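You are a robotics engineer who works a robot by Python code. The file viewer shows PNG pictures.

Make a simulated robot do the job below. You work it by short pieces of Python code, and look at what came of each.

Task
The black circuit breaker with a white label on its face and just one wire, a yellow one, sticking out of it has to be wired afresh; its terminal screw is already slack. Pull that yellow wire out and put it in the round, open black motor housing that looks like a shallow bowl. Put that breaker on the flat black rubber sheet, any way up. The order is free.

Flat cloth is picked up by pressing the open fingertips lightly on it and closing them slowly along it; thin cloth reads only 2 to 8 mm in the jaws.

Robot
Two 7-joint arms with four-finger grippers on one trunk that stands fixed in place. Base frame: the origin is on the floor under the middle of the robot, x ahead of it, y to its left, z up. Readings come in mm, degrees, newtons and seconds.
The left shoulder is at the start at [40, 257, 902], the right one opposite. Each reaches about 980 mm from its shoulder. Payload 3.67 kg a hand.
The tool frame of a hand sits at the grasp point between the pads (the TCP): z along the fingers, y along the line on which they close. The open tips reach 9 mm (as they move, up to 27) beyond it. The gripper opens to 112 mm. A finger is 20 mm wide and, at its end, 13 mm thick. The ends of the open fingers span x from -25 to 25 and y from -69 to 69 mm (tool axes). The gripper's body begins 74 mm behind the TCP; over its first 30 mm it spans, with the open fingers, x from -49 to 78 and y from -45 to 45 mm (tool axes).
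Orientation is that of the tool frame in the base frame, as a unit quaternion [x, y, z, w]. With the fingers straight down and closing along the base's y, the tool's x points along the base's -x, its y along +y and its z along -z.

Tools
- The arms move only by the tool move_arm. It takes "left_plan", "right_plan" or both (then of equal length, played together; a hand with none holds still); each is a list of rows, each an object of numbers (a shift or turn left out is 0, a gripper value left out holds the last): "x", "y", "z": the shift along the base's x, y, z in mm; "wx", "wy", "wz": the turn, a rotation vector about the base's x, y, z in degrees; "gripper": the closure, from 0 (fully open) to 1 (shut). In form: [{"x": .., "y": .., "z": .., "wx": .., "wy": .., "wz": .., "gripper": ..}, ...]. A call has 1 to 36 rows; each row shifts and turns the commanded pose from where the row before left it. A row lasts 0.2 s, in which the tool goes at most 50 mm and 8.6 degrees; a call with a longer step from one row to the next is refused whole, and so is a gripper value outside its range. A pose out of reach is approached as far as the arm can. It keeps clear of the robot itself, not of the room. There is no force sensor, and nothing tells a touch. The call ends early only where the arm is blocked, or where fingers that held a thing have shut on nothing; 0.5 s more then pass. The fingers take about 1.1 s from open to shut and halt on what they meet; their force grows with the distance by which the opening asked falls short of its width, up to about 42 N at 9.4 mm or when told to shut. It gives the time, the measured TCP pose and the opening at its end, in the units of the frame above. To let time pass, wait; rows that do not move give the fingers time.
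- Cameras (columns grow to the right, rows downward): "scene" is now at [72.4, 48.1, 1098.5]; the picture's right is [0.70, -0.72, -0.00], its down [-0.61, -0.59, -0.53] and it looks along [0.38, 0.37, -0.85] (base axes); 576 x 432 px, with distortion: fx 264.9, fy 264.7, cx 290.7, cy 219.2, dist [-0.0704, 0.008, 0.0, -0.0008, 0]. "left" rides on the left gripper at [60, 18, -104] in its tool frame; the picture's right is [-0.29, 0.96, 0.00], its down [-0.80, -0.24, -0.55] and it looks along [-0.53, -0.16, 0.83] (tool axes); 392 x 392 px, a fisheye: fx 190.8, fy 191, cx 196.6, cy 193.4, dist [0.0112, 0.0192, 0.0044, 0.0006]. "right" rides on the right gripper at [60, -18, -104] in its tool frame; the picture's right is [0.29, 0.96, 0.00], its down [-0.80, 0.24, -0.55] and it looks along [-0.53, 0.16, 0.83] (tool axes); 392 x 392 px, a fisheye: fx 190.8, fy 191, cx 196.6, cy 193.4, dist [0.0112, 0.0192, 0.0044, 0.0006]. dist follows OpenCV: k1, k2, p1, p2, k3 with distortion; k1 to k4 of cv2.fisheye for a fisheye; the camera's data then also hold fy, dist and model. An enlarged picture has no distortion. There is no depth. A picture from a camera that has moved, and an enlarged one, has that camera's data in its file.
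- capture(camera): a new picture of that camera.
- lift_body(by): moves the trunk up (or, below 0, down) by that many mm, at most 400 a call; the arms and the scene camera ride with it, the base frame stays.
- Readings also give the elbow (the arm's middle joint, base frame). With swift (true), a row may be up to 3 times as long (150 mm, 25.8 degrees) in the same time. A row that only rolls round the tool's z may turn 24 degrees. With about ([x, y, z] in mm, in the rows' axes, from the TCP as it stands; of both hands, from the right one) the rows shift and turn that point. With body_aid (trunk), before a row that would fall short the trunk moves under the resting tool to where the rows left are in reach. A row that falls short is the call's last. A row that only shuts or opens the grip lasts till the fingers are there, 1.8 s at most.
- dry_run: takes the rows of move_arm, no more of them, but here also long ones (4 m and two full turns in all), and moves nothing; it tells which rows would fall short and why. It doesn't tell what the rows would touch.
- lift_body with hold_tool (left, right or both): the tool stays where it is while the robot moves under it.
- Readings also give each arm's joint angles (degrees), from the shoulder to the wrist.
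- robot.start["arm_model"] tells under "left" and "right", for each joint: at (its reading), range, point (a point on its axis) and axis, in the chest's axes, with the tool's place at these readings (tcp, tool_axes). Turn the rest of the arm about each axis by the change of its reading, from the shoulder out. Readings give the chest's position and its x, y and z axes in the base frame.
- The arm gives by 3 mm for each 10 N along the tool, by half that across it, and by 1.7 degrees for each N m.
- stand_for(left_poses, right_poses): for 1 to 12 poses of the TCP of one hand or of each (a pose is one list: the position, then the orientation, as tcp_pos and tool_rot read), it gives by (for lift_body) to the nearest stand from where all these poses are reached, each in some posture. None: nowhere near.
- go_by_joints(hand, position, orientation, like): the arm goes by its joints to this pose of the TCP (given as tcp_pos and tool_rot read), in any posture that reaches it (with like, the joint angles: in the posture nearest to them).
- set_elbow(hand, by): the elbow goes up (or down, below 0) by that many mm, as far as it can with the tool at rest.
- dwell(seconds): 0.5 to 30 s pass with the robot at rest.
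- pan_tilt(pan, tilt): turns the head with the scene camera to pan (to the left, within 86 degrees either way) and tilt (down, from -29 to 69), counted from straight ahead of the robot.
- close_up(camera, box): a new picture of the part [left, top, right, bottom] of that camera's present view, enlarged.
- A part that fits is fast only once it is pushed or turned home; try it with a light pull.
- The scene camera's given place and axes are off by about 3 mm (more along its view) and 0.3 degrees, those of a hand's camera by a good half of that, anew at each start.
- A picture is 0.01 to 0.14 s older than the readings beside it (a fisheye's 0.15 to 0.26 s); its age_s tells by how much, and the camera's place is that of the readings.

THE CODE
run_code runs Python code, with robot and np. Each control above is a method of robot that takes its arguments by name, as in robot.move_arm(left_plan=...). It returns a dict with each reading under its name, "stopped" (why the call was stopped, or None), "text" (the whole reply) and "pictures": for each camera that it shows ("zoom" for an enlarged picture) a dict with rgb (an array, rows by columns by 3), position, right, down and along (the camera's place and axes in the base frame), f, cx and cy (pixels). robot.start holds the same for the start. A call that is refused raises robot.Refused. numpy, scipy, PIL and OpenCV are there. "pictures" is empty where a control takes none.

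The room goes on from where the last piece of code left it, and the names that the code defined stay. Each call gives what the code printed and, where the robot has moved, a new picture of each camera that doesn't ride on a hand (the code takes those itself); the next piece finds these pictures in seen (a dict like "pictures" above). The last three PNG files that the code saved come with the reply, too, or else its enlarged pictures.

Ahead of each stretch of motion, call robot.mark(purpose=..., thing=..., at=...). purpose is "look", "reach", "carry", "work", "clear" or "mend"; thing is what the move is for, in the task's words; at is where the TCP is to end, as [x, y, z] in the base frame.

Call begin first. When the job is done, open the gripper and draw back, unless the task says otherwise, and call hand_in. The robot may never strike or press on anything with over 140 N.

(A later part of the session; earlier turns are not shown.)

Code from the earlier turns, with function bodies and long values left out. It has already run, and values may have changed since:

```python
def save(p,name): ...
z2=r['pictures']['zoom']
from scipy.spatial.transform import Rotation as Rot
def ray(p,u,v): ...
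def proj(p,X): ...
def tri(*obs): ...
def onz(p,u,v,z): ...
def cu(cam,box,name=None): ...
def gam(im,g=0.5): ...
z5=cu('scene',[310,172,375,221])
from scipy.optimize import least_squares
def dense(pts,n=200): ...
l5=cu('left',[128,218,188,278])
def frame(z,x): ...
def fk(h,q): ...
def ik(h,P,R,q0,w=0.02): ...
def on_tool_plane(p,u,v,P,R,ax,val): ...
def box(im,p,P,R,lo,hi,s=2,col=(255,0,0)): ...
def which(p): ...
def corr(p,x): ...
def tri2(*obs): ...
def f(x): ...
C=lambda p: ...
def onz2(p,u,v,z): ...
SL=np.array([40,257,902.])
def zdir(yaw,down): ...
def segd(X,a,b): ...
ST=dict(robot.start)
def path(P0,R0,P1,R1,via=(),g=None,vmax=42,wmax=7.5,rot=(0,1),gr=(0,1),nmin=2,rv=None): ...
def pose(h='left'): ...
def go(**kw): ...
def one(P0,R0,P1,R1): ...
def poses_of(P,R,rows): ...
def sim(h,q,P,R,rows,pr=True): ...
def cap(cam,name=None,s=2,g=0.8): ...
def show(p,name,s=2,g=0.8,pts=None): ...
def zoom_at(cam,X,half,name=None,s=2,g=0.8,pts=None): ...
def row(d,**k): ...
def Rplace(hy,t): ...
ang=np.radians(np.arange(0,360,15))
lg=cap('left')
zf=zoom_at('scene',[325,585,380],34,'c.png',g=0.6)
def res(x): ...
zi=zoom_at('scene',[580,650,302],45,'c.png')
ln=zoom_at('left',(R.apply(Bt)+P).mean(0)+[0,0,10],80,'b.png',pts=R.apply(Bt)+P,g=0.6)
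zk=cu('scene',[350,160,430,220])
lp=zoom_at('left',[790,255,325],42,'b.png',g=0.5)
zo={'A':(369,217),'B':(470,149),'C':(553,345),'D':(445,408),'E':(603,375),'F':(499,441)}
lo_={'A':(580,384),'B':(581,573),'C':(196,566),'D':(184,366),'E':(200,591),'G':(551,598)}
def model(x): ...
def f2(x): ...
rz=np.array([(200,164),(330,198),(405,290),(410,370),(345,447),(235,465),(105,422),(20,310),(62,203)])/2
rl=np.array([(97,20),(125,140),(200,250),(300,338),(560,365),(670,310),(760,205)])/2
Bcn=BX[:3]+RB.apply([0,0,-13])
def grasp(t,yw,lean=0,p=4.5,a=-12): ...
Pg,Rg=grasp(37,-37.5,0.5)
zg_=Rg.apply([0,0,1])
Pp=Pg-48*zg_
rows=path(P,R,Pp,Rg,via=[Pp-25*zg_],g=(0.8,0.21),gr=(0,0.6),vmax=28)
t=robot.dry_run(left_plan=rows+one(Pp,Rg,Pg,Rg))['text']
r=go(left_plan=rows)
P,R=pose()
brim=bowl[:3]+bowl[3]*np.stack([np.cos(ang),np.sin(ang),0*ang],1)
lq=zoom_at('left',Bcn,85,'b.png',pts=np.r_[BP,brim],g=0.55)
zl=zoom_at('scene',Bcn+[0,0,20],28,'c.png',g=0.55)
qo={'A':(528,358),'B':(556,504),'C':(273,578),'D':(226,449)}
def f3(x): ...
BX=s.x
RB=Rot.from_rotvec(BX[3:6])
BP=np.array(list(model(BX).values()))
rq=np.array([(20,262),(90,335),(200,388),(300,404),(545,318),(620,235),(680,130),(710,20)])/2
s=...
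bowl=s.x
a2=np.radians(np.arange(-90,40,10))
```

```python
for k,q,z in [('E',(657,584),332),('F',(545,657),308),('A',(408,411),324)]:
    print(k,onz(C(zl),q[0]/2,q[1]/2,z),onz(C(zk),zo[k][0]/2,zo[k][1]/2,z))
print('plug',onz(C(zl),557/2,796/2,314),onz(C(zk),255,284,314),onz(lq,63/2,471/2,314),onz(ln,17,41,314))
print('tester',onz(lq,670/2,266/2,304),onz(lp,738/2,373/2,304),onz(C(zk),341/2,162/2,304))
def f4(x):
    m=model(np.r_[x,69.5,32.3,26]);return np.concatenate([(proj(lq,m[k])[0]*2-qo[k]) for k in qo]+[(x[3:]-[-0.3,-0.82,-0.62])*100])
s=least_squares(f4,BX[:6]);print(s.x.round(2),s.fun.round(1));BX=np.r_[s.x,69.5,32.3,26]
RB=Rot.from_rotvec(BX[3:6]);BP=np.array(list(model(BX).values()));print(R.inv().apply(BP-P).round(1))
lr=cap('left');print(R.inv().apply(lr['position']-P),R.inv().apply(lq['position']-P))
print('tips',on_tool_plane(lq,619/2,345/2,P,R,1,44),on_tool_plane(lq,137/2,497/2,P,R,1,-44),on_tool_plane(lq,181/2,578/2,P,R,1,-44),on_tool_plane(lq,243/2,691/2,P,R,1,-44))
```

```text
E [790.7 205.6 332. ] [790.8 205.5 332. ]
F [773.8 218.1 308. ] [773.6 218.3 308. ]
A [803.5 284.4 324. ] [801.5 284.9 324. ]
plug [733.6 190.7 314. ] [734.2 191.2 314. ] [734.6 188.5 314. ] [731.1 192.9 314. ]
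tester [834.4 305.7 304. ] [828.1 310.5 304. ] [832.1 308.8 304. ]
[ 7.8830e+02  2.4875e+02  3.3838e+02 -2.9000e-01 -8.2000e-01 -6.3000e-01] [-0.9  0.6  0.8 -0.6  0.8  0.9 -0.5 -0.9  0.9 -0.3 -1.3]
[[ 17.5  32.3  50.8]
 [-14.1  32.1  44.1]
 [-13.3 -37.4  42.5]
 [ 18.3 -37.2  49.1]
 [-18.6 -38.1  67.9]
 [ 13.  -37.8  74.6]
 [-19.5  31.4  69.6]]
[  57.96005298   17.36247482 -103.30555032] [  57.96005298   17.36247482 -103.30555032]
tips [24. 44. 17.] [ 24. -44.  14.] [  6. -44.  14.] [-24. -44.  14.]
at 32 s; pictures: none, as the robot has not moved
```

```python
Pt=P+R.apply([-3,-2,48.5])
rows=path(P,R,Pt,R,via=[P+R.apply([-3,-2,12])],vmax=16)
r=go(left_plan=rows)
ls_=zoom_at('left',Bcn,85,'a.png',g=0.55)
r=go(left_plan=[dict(gripper=0.32),dict(gripper=1.0)])
Pgr,Rgr=pose()
lt=zoom_at('left',Bcn,85,'b.png',g=0.55)
zm=zoom_at('scene',Bcn+[0,0,20],28,'c.png',g=0.55)
```

```text
stopped None t 34.4
left [793.6, 243.3, 339.2] [0.305, 0.898, -0.098, 0.302] 88.3 [46.1, 13.2, -27.7, 30.7, 58.9, -44.8, -51.2] [311.1, 322.2, 662.4]
stopped None t 35.8
left [792.5, 243.6, 340.0] [0.306, 0.898, -0.098, 0.301] 70.0 [46.2, 13.2, -27.9, 30.8, 58.6, -45.0, -50.8] [311.1, 322.2, 662.4]
at 36 s; pictures: scene, a.png, b.png, c.png
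```

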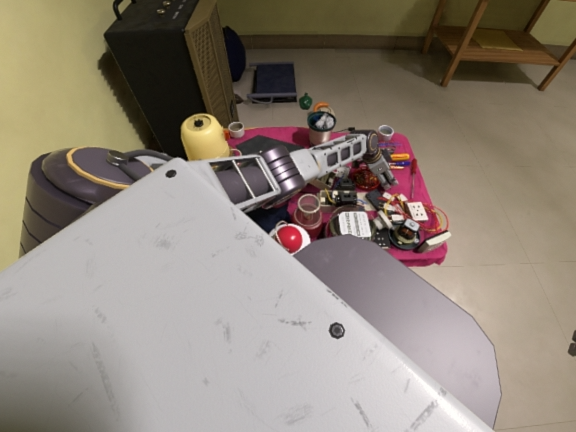

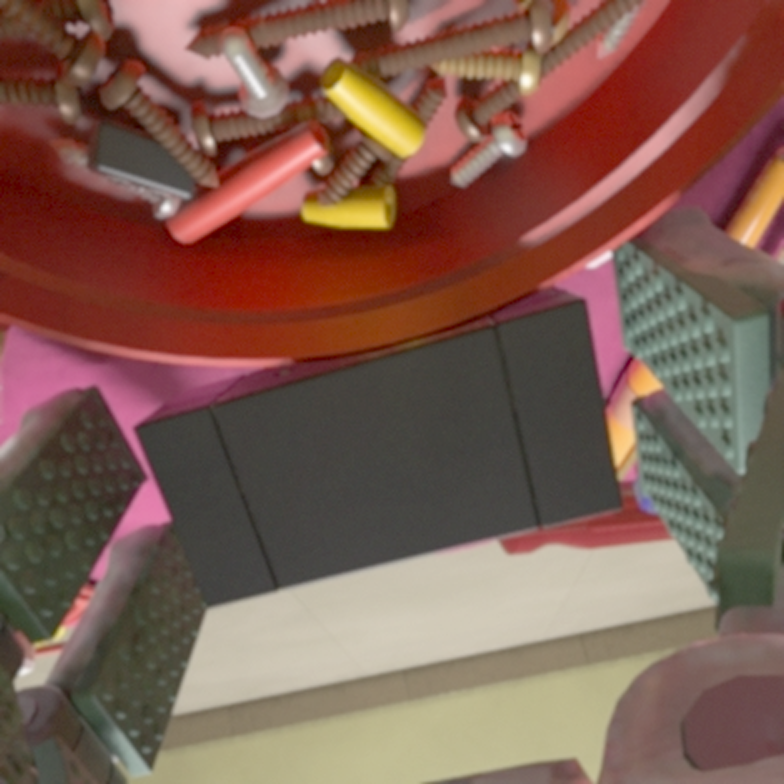

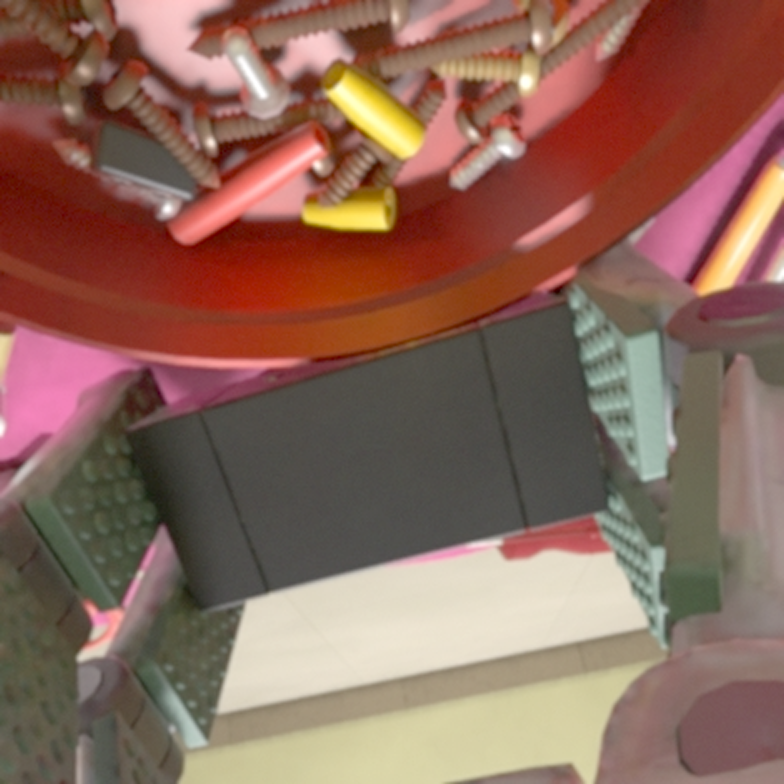

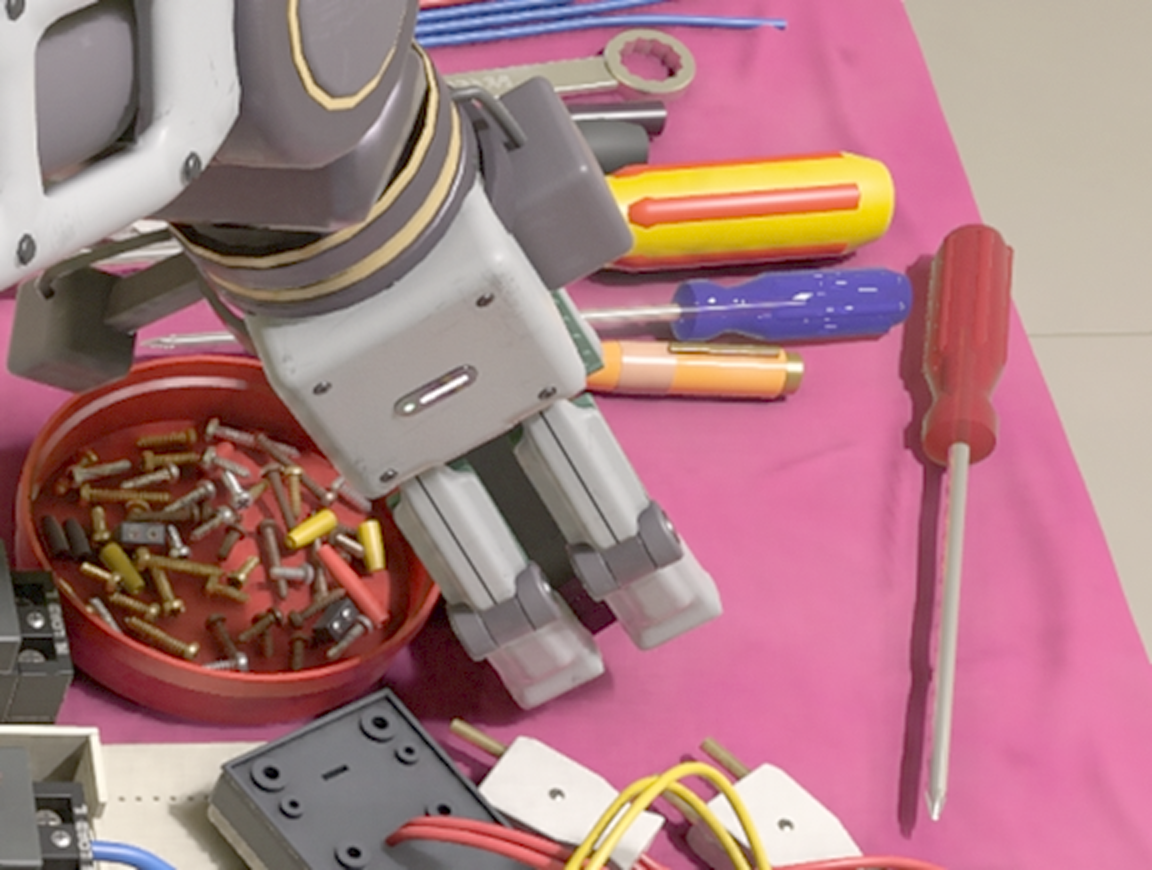

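```python
robot.mark(purpose='carry',thing='black circuit breaker',at=[595.,645.,338.])
r=go(left_plan=[dict(z=2,gripper=1.0),dict(z=4,gripper=1.0),dict(z=6,x=-1,gripper=1.0),dict(z=8,x=-2,gripper=1.0),dict(z=6,x=-2,gripper=1.0)])
P,R=pose()
lu=zoom_at('left',P+R.apply(Rgr.inv().apply(Bcn-Pgr)),85,'b.png',g=0.55)
print('tray',tri((C(zf),768/2,194/2),(lg,627/2,252/2)),tri((C(zf),600/2,100/2),(lg,677/2,174/2)),onz(C(zf),773/2,240/2,303))
print('disc',onz(C(zf),990/2,365/2,308),'cable',onz(C(zf),1075/2,372/2,315),'connector',onz(C(zf),640/2,50/2,310),'cream cable',onz(C(zi),292/2,420/2,304))
print('white box',[onz(C(z2),*q,335) for q in [(447,172),(396,265),(503,151)]])
```

```text
stopped None t 37.4
left [787.0, 244.6, 365.8] [0.305, 0.898, -0.098, 0.301] 70.0 [42.5, 16.9, -28.6, 42.4, 55.9, -48.9, -43.3] [290.8, 344.0, 651.1]
tray (array([448.3, 656.9, 323.7]), [0.9, 0.9]) (array([431.6, 715.6, 331.9]), [2.7, 2.7]) [447.7 658.2 303. ]
disc [458.7 569.  308. ] cable [471.4 544.  315. ] connector [467.3 745.3 310. ] cream cable [505.4 745.4 304. ]
white box [array([602.3, 542.8, 335. ]), array([503.8, 503.7, 335. ]), array([651.7, 525.6, 335. ])]
at 37 s; pictures: scene, b.png
```

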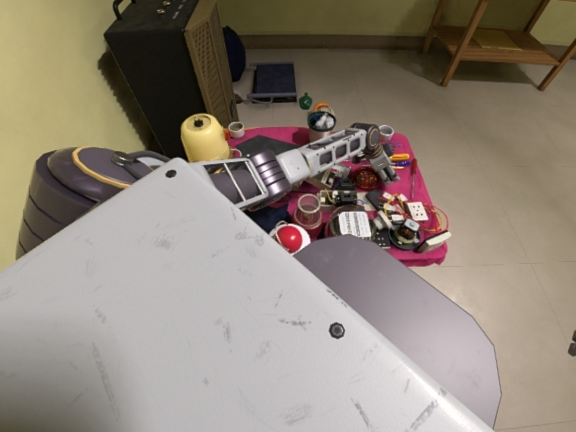

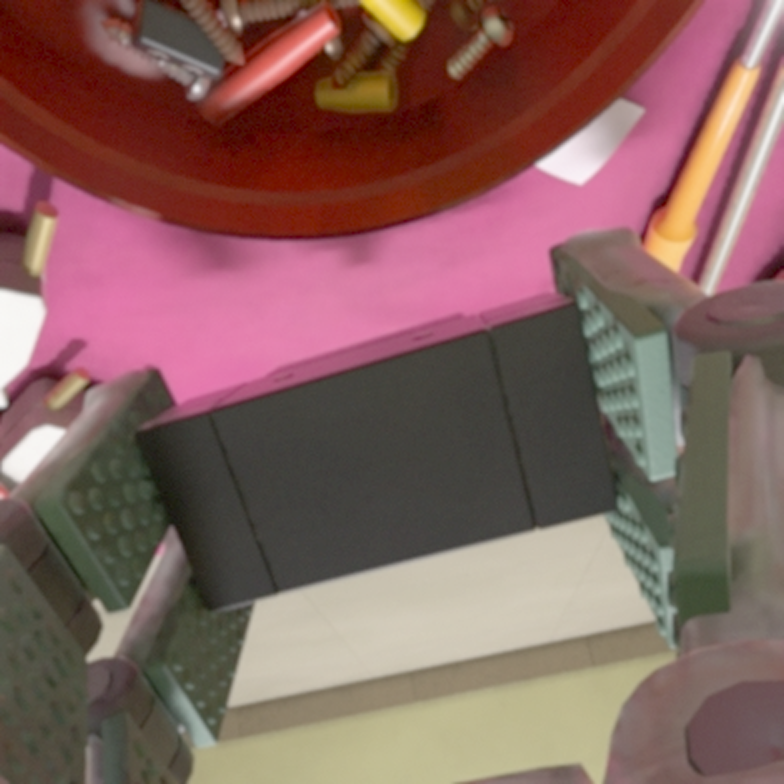

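```python
uo={'A':(580,301),'B':(615,511),'C':(212,609),'D':(138,433)}
def f5(x):
    m=model(np.r_[x,69.5,32.3,26]);return np.concatenate([(proj(lu,m[k])[0]*2-uo[k]) for k in uo]+[(x[3:]-BX[3:6])*60])
s=least_squares(f5,BX[:6]+[-5,0,26,0,0,0]);print(s.fun.round(1))
loc=np.array([(a*16.15,b*l,-d) for a in(-1,1) for b in(-1,1) for l,d in((34.7,0),(34.7,26),(20,37))]+[(-4,8,-50)])
Bt=R.inv().apply(Rot.from_rotvec(s.x[3:]).apply(loc)+s.x[:3]-lu['position'])+[60,18,-104];print(Bt.round(1))
Rs=frame(zdir(0,36),[0,0,-1]);low=Rs.apply(Bt)[:,2];print(low.round(1),Rs.apply([[25,0,22],[78,18,-98]]))
Ps=np.array([608,655,302.5-low.min()]);Psa=Ps+[0,0,13]
rows=path(P,R,Psa,Rs,via=[P+[-10,5,95],[730,350,490],Psa+[10,-30,150],Psa+[0,0,80]],rot=(0.15,0.85),vmax=30,g=(1,1))
print([p_.round() for p_,r_ in poses_of(P,R,rows)])
t=robot.dry_run(left_plan=rows+one(Psa,Rs,Ps,Rs))['text'];assert t.startswith('every'),t
robot.mark(purpose='carry',thing='black circuit breaker',at=[float(v) for v in Ps])
r=go(left_plan=rows)
P,R=pose()
lv=zoom_at('left',P+R.apply([10,0,12]),95,'b.png',g=0.55)
lw=cap('left','a.png')
zn=zoom_at('scene',P+[-30,0,0],40,'c.png',g=0.6)
```

```text
[-1.4  2.9  2.7 -2.  -0.2 -0.1 -0.9 -1.   0.5 -0.2  0.7]
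[[ 23.3 -34.3  -0.5]
 [ 17.8 -34.6  24.9]
 [ 15.4 -20.1  35.9]
 [ 23.   35.1   0.4]
 [ 17.5  34.8  25.8]
 [ 15.2  19.9  36.3]
 [ -8.3 -34.3  -7.3]
 [-13.8 -34.7  18.1]
 [-16.2 -20.1  29. ]
 [ -8.6  35.1  -6.5]
 [-14.1  34.7  18.9]
 [-16.3  19.9  29.5]
 [  0.7   7.8  46.3]]
[-18.6 -29.  -33.5 -18.8 -29.3 -33.7  11.    0.5  -4.   10.7   0.3  -4.1
 -27.8] [[   3.10374257    0.          -33.15670041]
 [-125.13091513   18.           -5.50037084]]
[array([786., 245., 372.]), array([784., 248., 388.]), array([777., 259., 410.]), array([767., 278., 429.]), array([756., 301., 443.]), array([745., 326., 453.]), array([734., 351., 460.]), array([723., 377., 465.]), array([711., 403., 469.]), array([700., 429., 470.]), array([689., 456., 471.]), array([678., 482., 470.]), array([667., 508., 468.]), array([656., 535., 464.]), array([646., 561., 458.]), array([635., 586., 449.]), array([626., 610., 437.]), array([617., 631., 420.]), array([611., 647., 397.]), array([609., 654., 372.]), array([608., 655., 356.]), array([608., 655., 349.])]
stopped None t 42.7
left [607.2, 654.4, 348.8] [-0.001, 0.891, -0.001, 0.453] 70.0 [3.7, 40.4, 4.6, 59.9, 83.9, -28.5, -52.4] [89.7, 487.2, 617.2]
at 43 s; pictures: scene, b.png, a.png, c.png
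```

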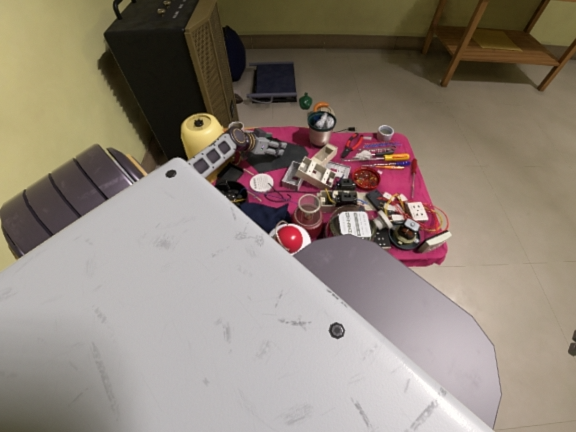

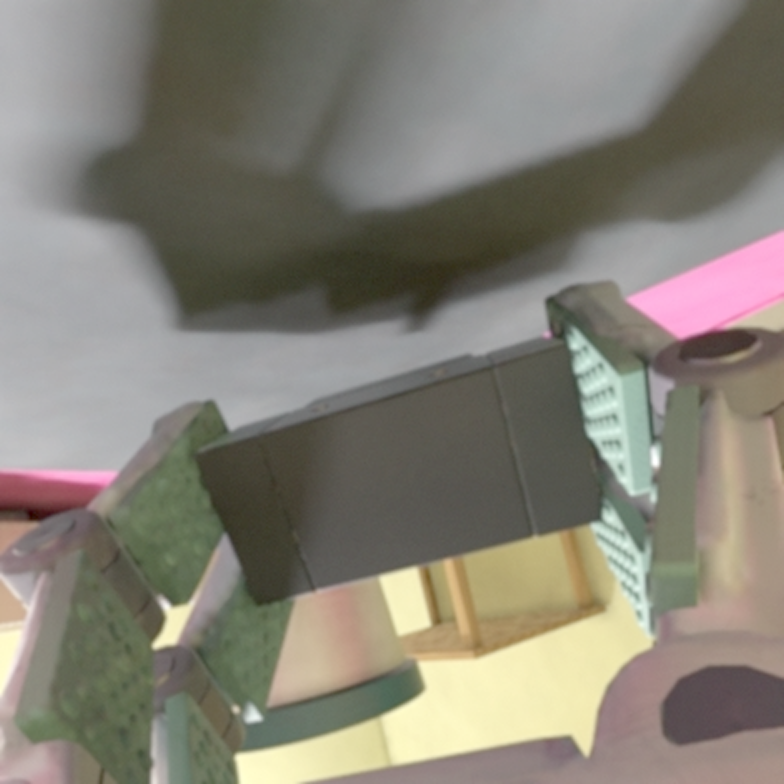

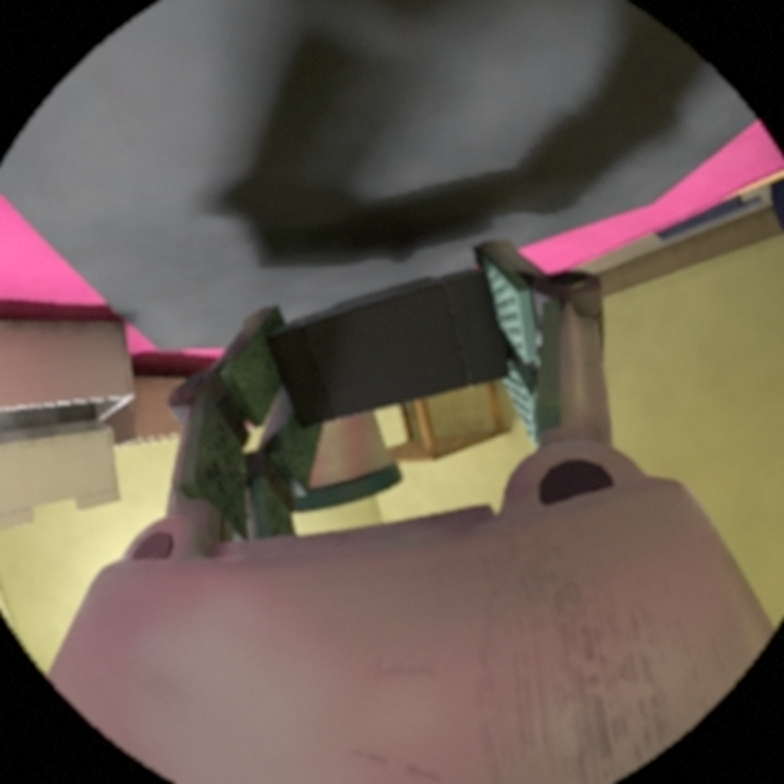

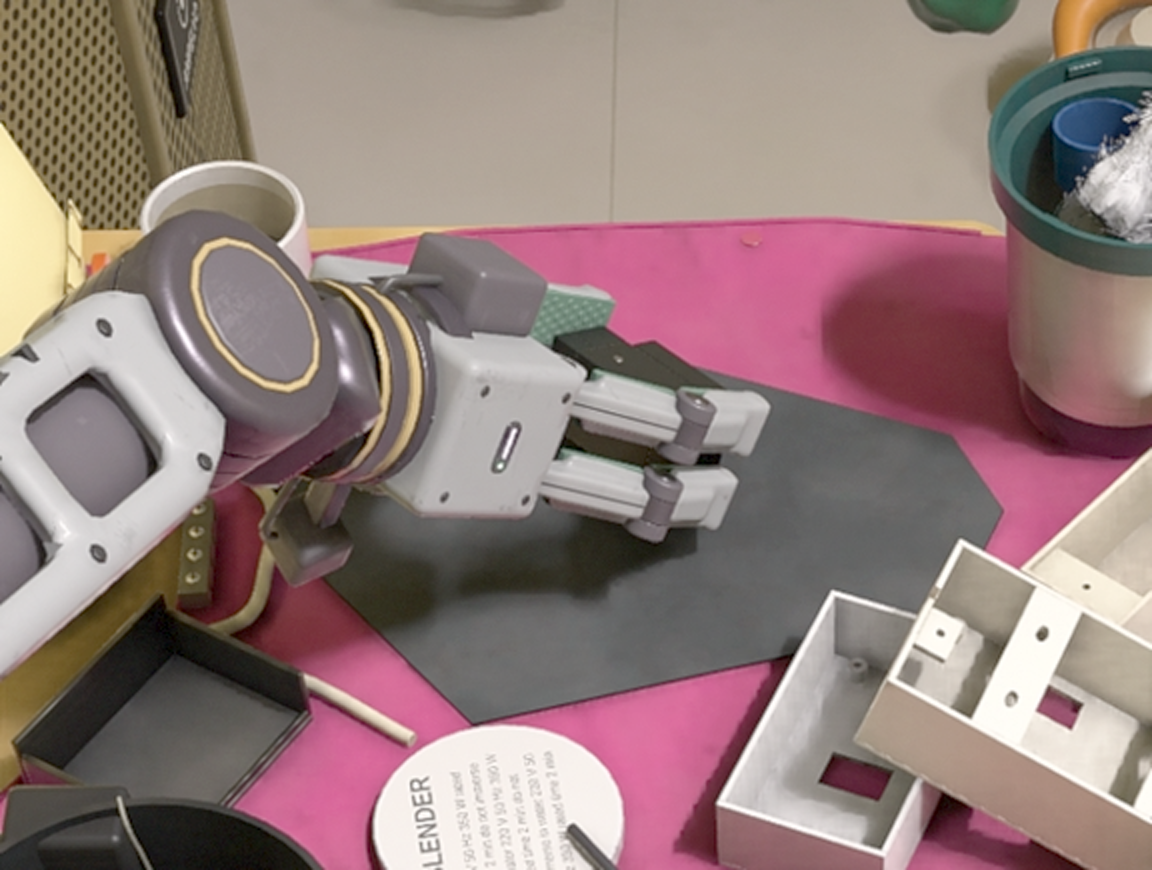

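```python
print(tri((C(zn),501,256),(lw,80,174)),tri((C(zi),230,118),(lw,657/2,102)))
print((R.apply(Bt)+P)[:,2].min(), R.inv().apply(lw['position']-P))
```

```text
(array([668.1, 523.2, 312.1]), [21.0, 21.0]) (array([637.5, 783.4, 300.8]), [1.1, 1.1])
315.0230803994918 [  60.06680866   17.46944466 -105.19162039]
at 43 s; pictures: none, as the robot has not moved
```

```python
r=go(left_plan=[dict(z=-5),dict(z=-4.5),dict(z=-3),dict(z=0),dict(gripper=0.33),dict(gripper=0.2)])
P,R=pose()
lx=zoom_at('left',P+R.apply([10,0,12]),95,'b.png',g=0.55)
zo_=zoom_at('scene',P+[-10,0,0],30,'c.png',g=0.6)
```

```text
stopped None t 44.4
left [609.3, 654.4, 337.4] [-0.001, 0.892, -0.002, 0.452] 89.1 [5.4, 39.0, 4.7, 56.9, 85.3, -28.7, -56.1] [96.0, 482.1, 616.0]
at 44 s; pictures: scene, b.png, c.png
```

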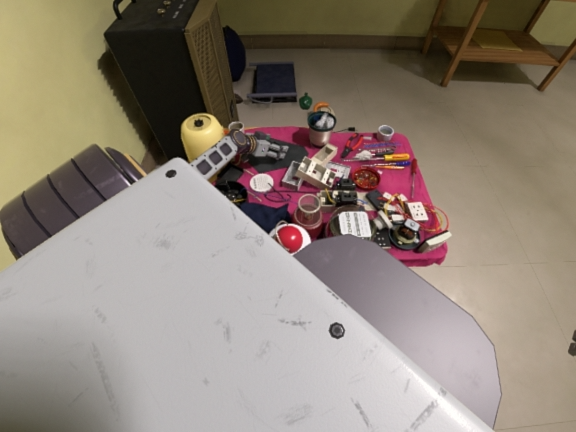

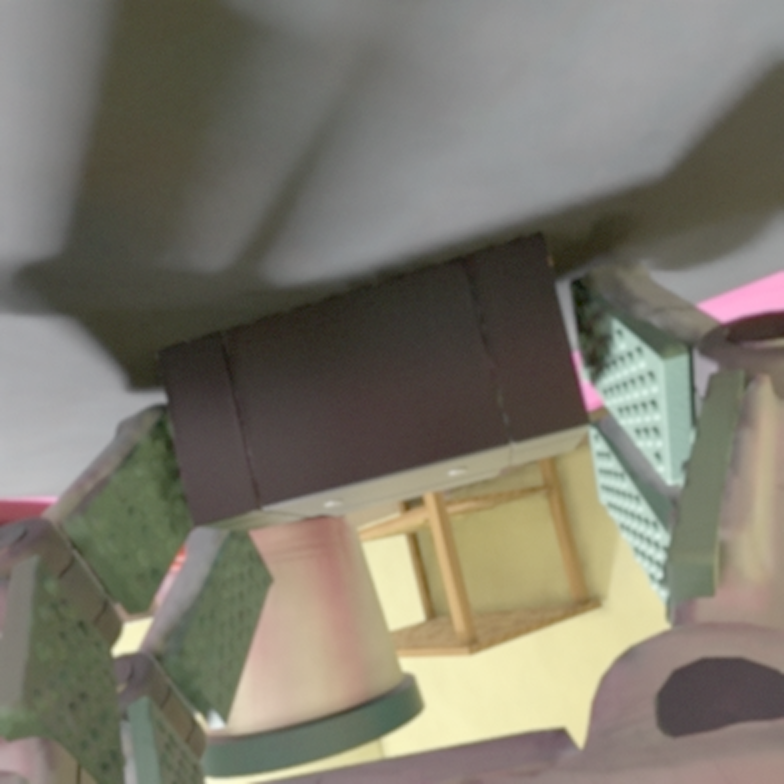

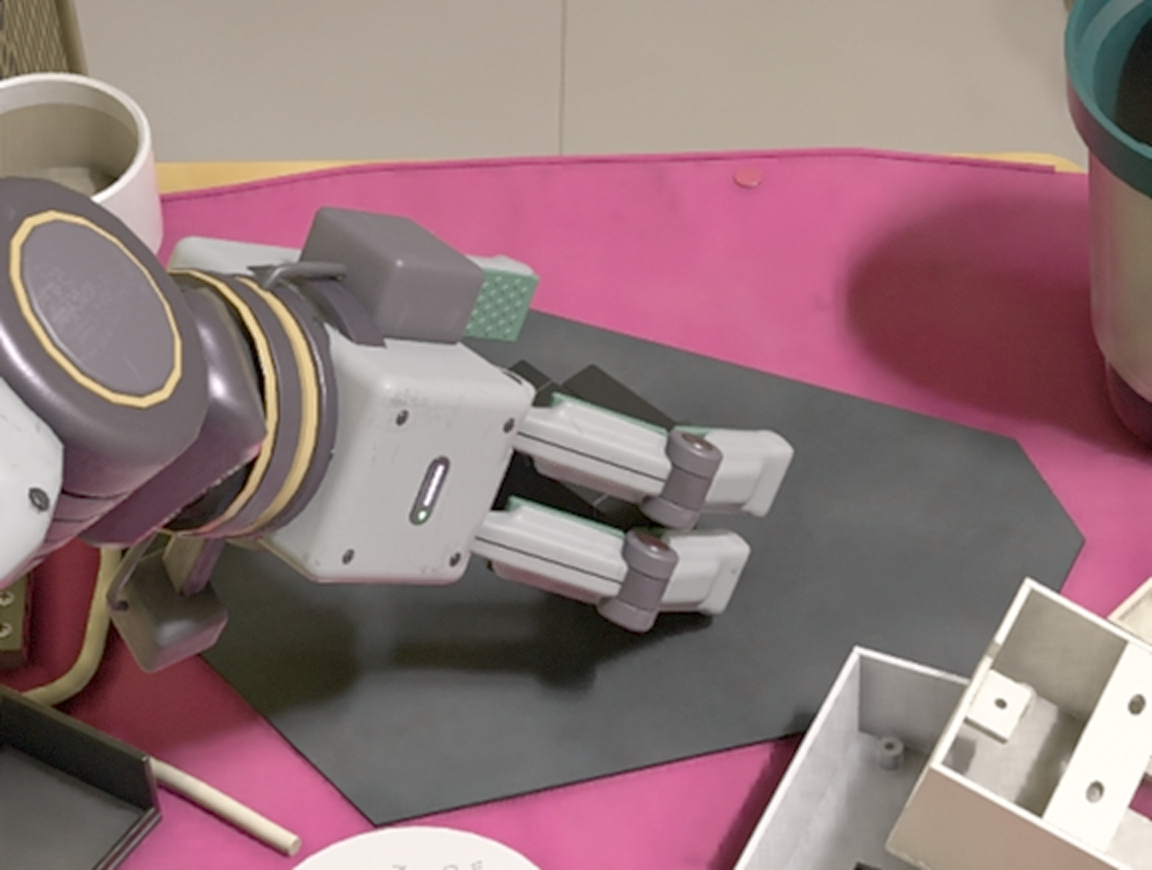

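```python
Pe=P+[-50,0,150]
rows=path(P,R,Pe,R,via=[P+[-25,0,50]],g=(0.2,0),gr=(0,0.4),vmax=38)
t=robot.dry_run(left_plan=rows)['text'];assert t.startswith('every'),t
robot.mark(purpose='clear',thing='black circuit breaker',at=[float(v) for v in Pe])
r=go(left_plan=rows)
ly=cap('left','a.png')
zp=cu('scene',[200,120,330,217]);show(zp,'b.png',g=0.65)
zq=cu('scene',[290,130,460,257]);show(zq,'c.png',g=0.75)
```

```text
stopped None t 46.2
left [557.6, 655.2, 486.8] [-0.001, 0.891, 0.001, 0.454] 111.7 [-20.4, 52.5, 18.9, 88.6, 74.3, -32.1, -23.9] [-4.6, 541.3, 678.1]
at 46 s; pictures: scene, a.png, b.png, c.png
```

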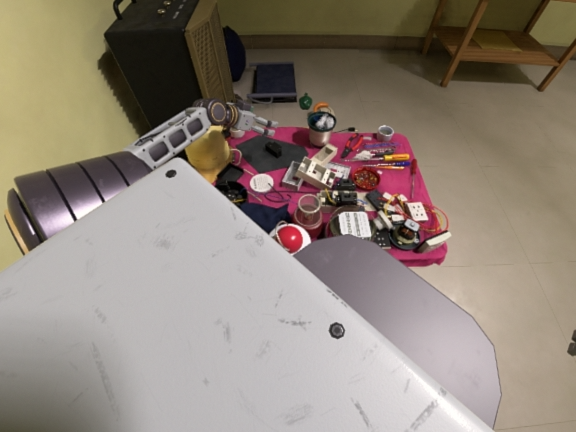

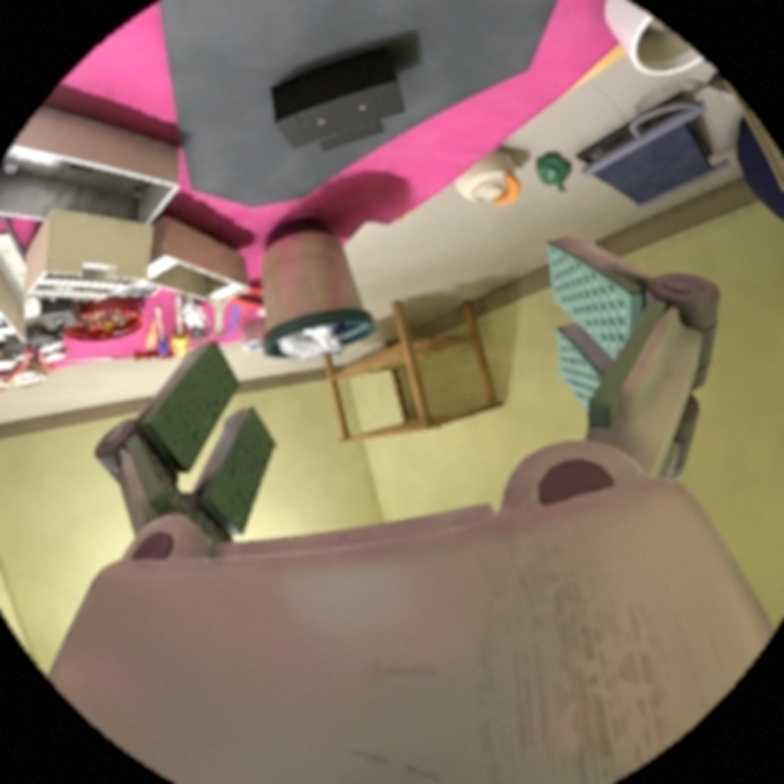

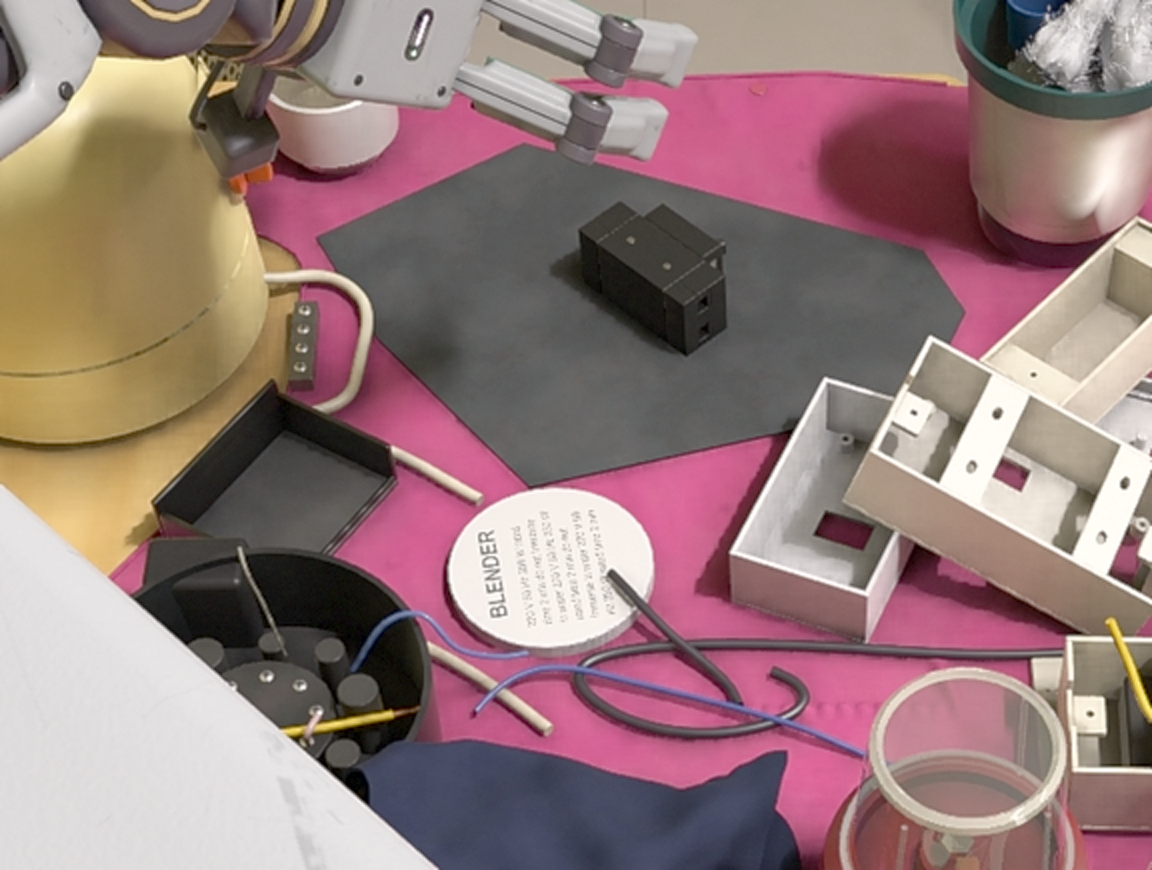

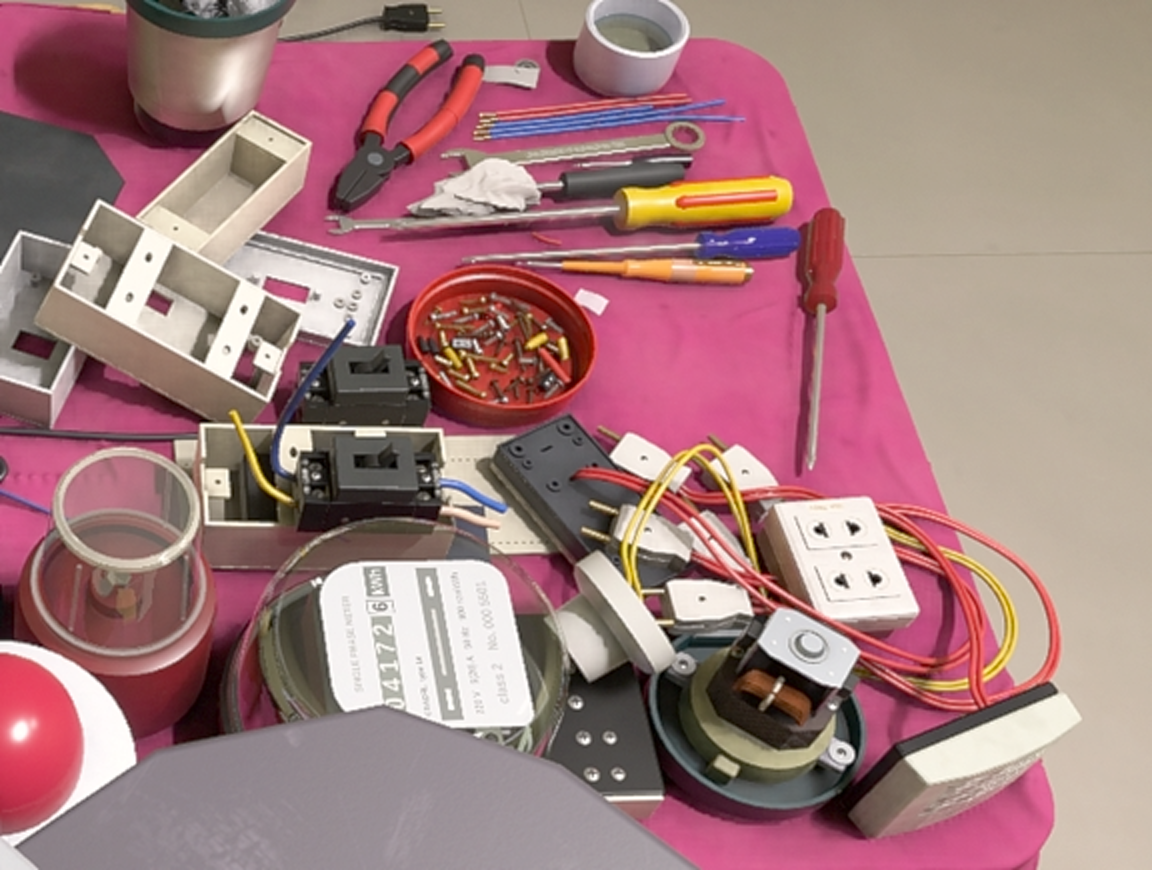

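Request:
hand_in()

```text
Handed in.
```

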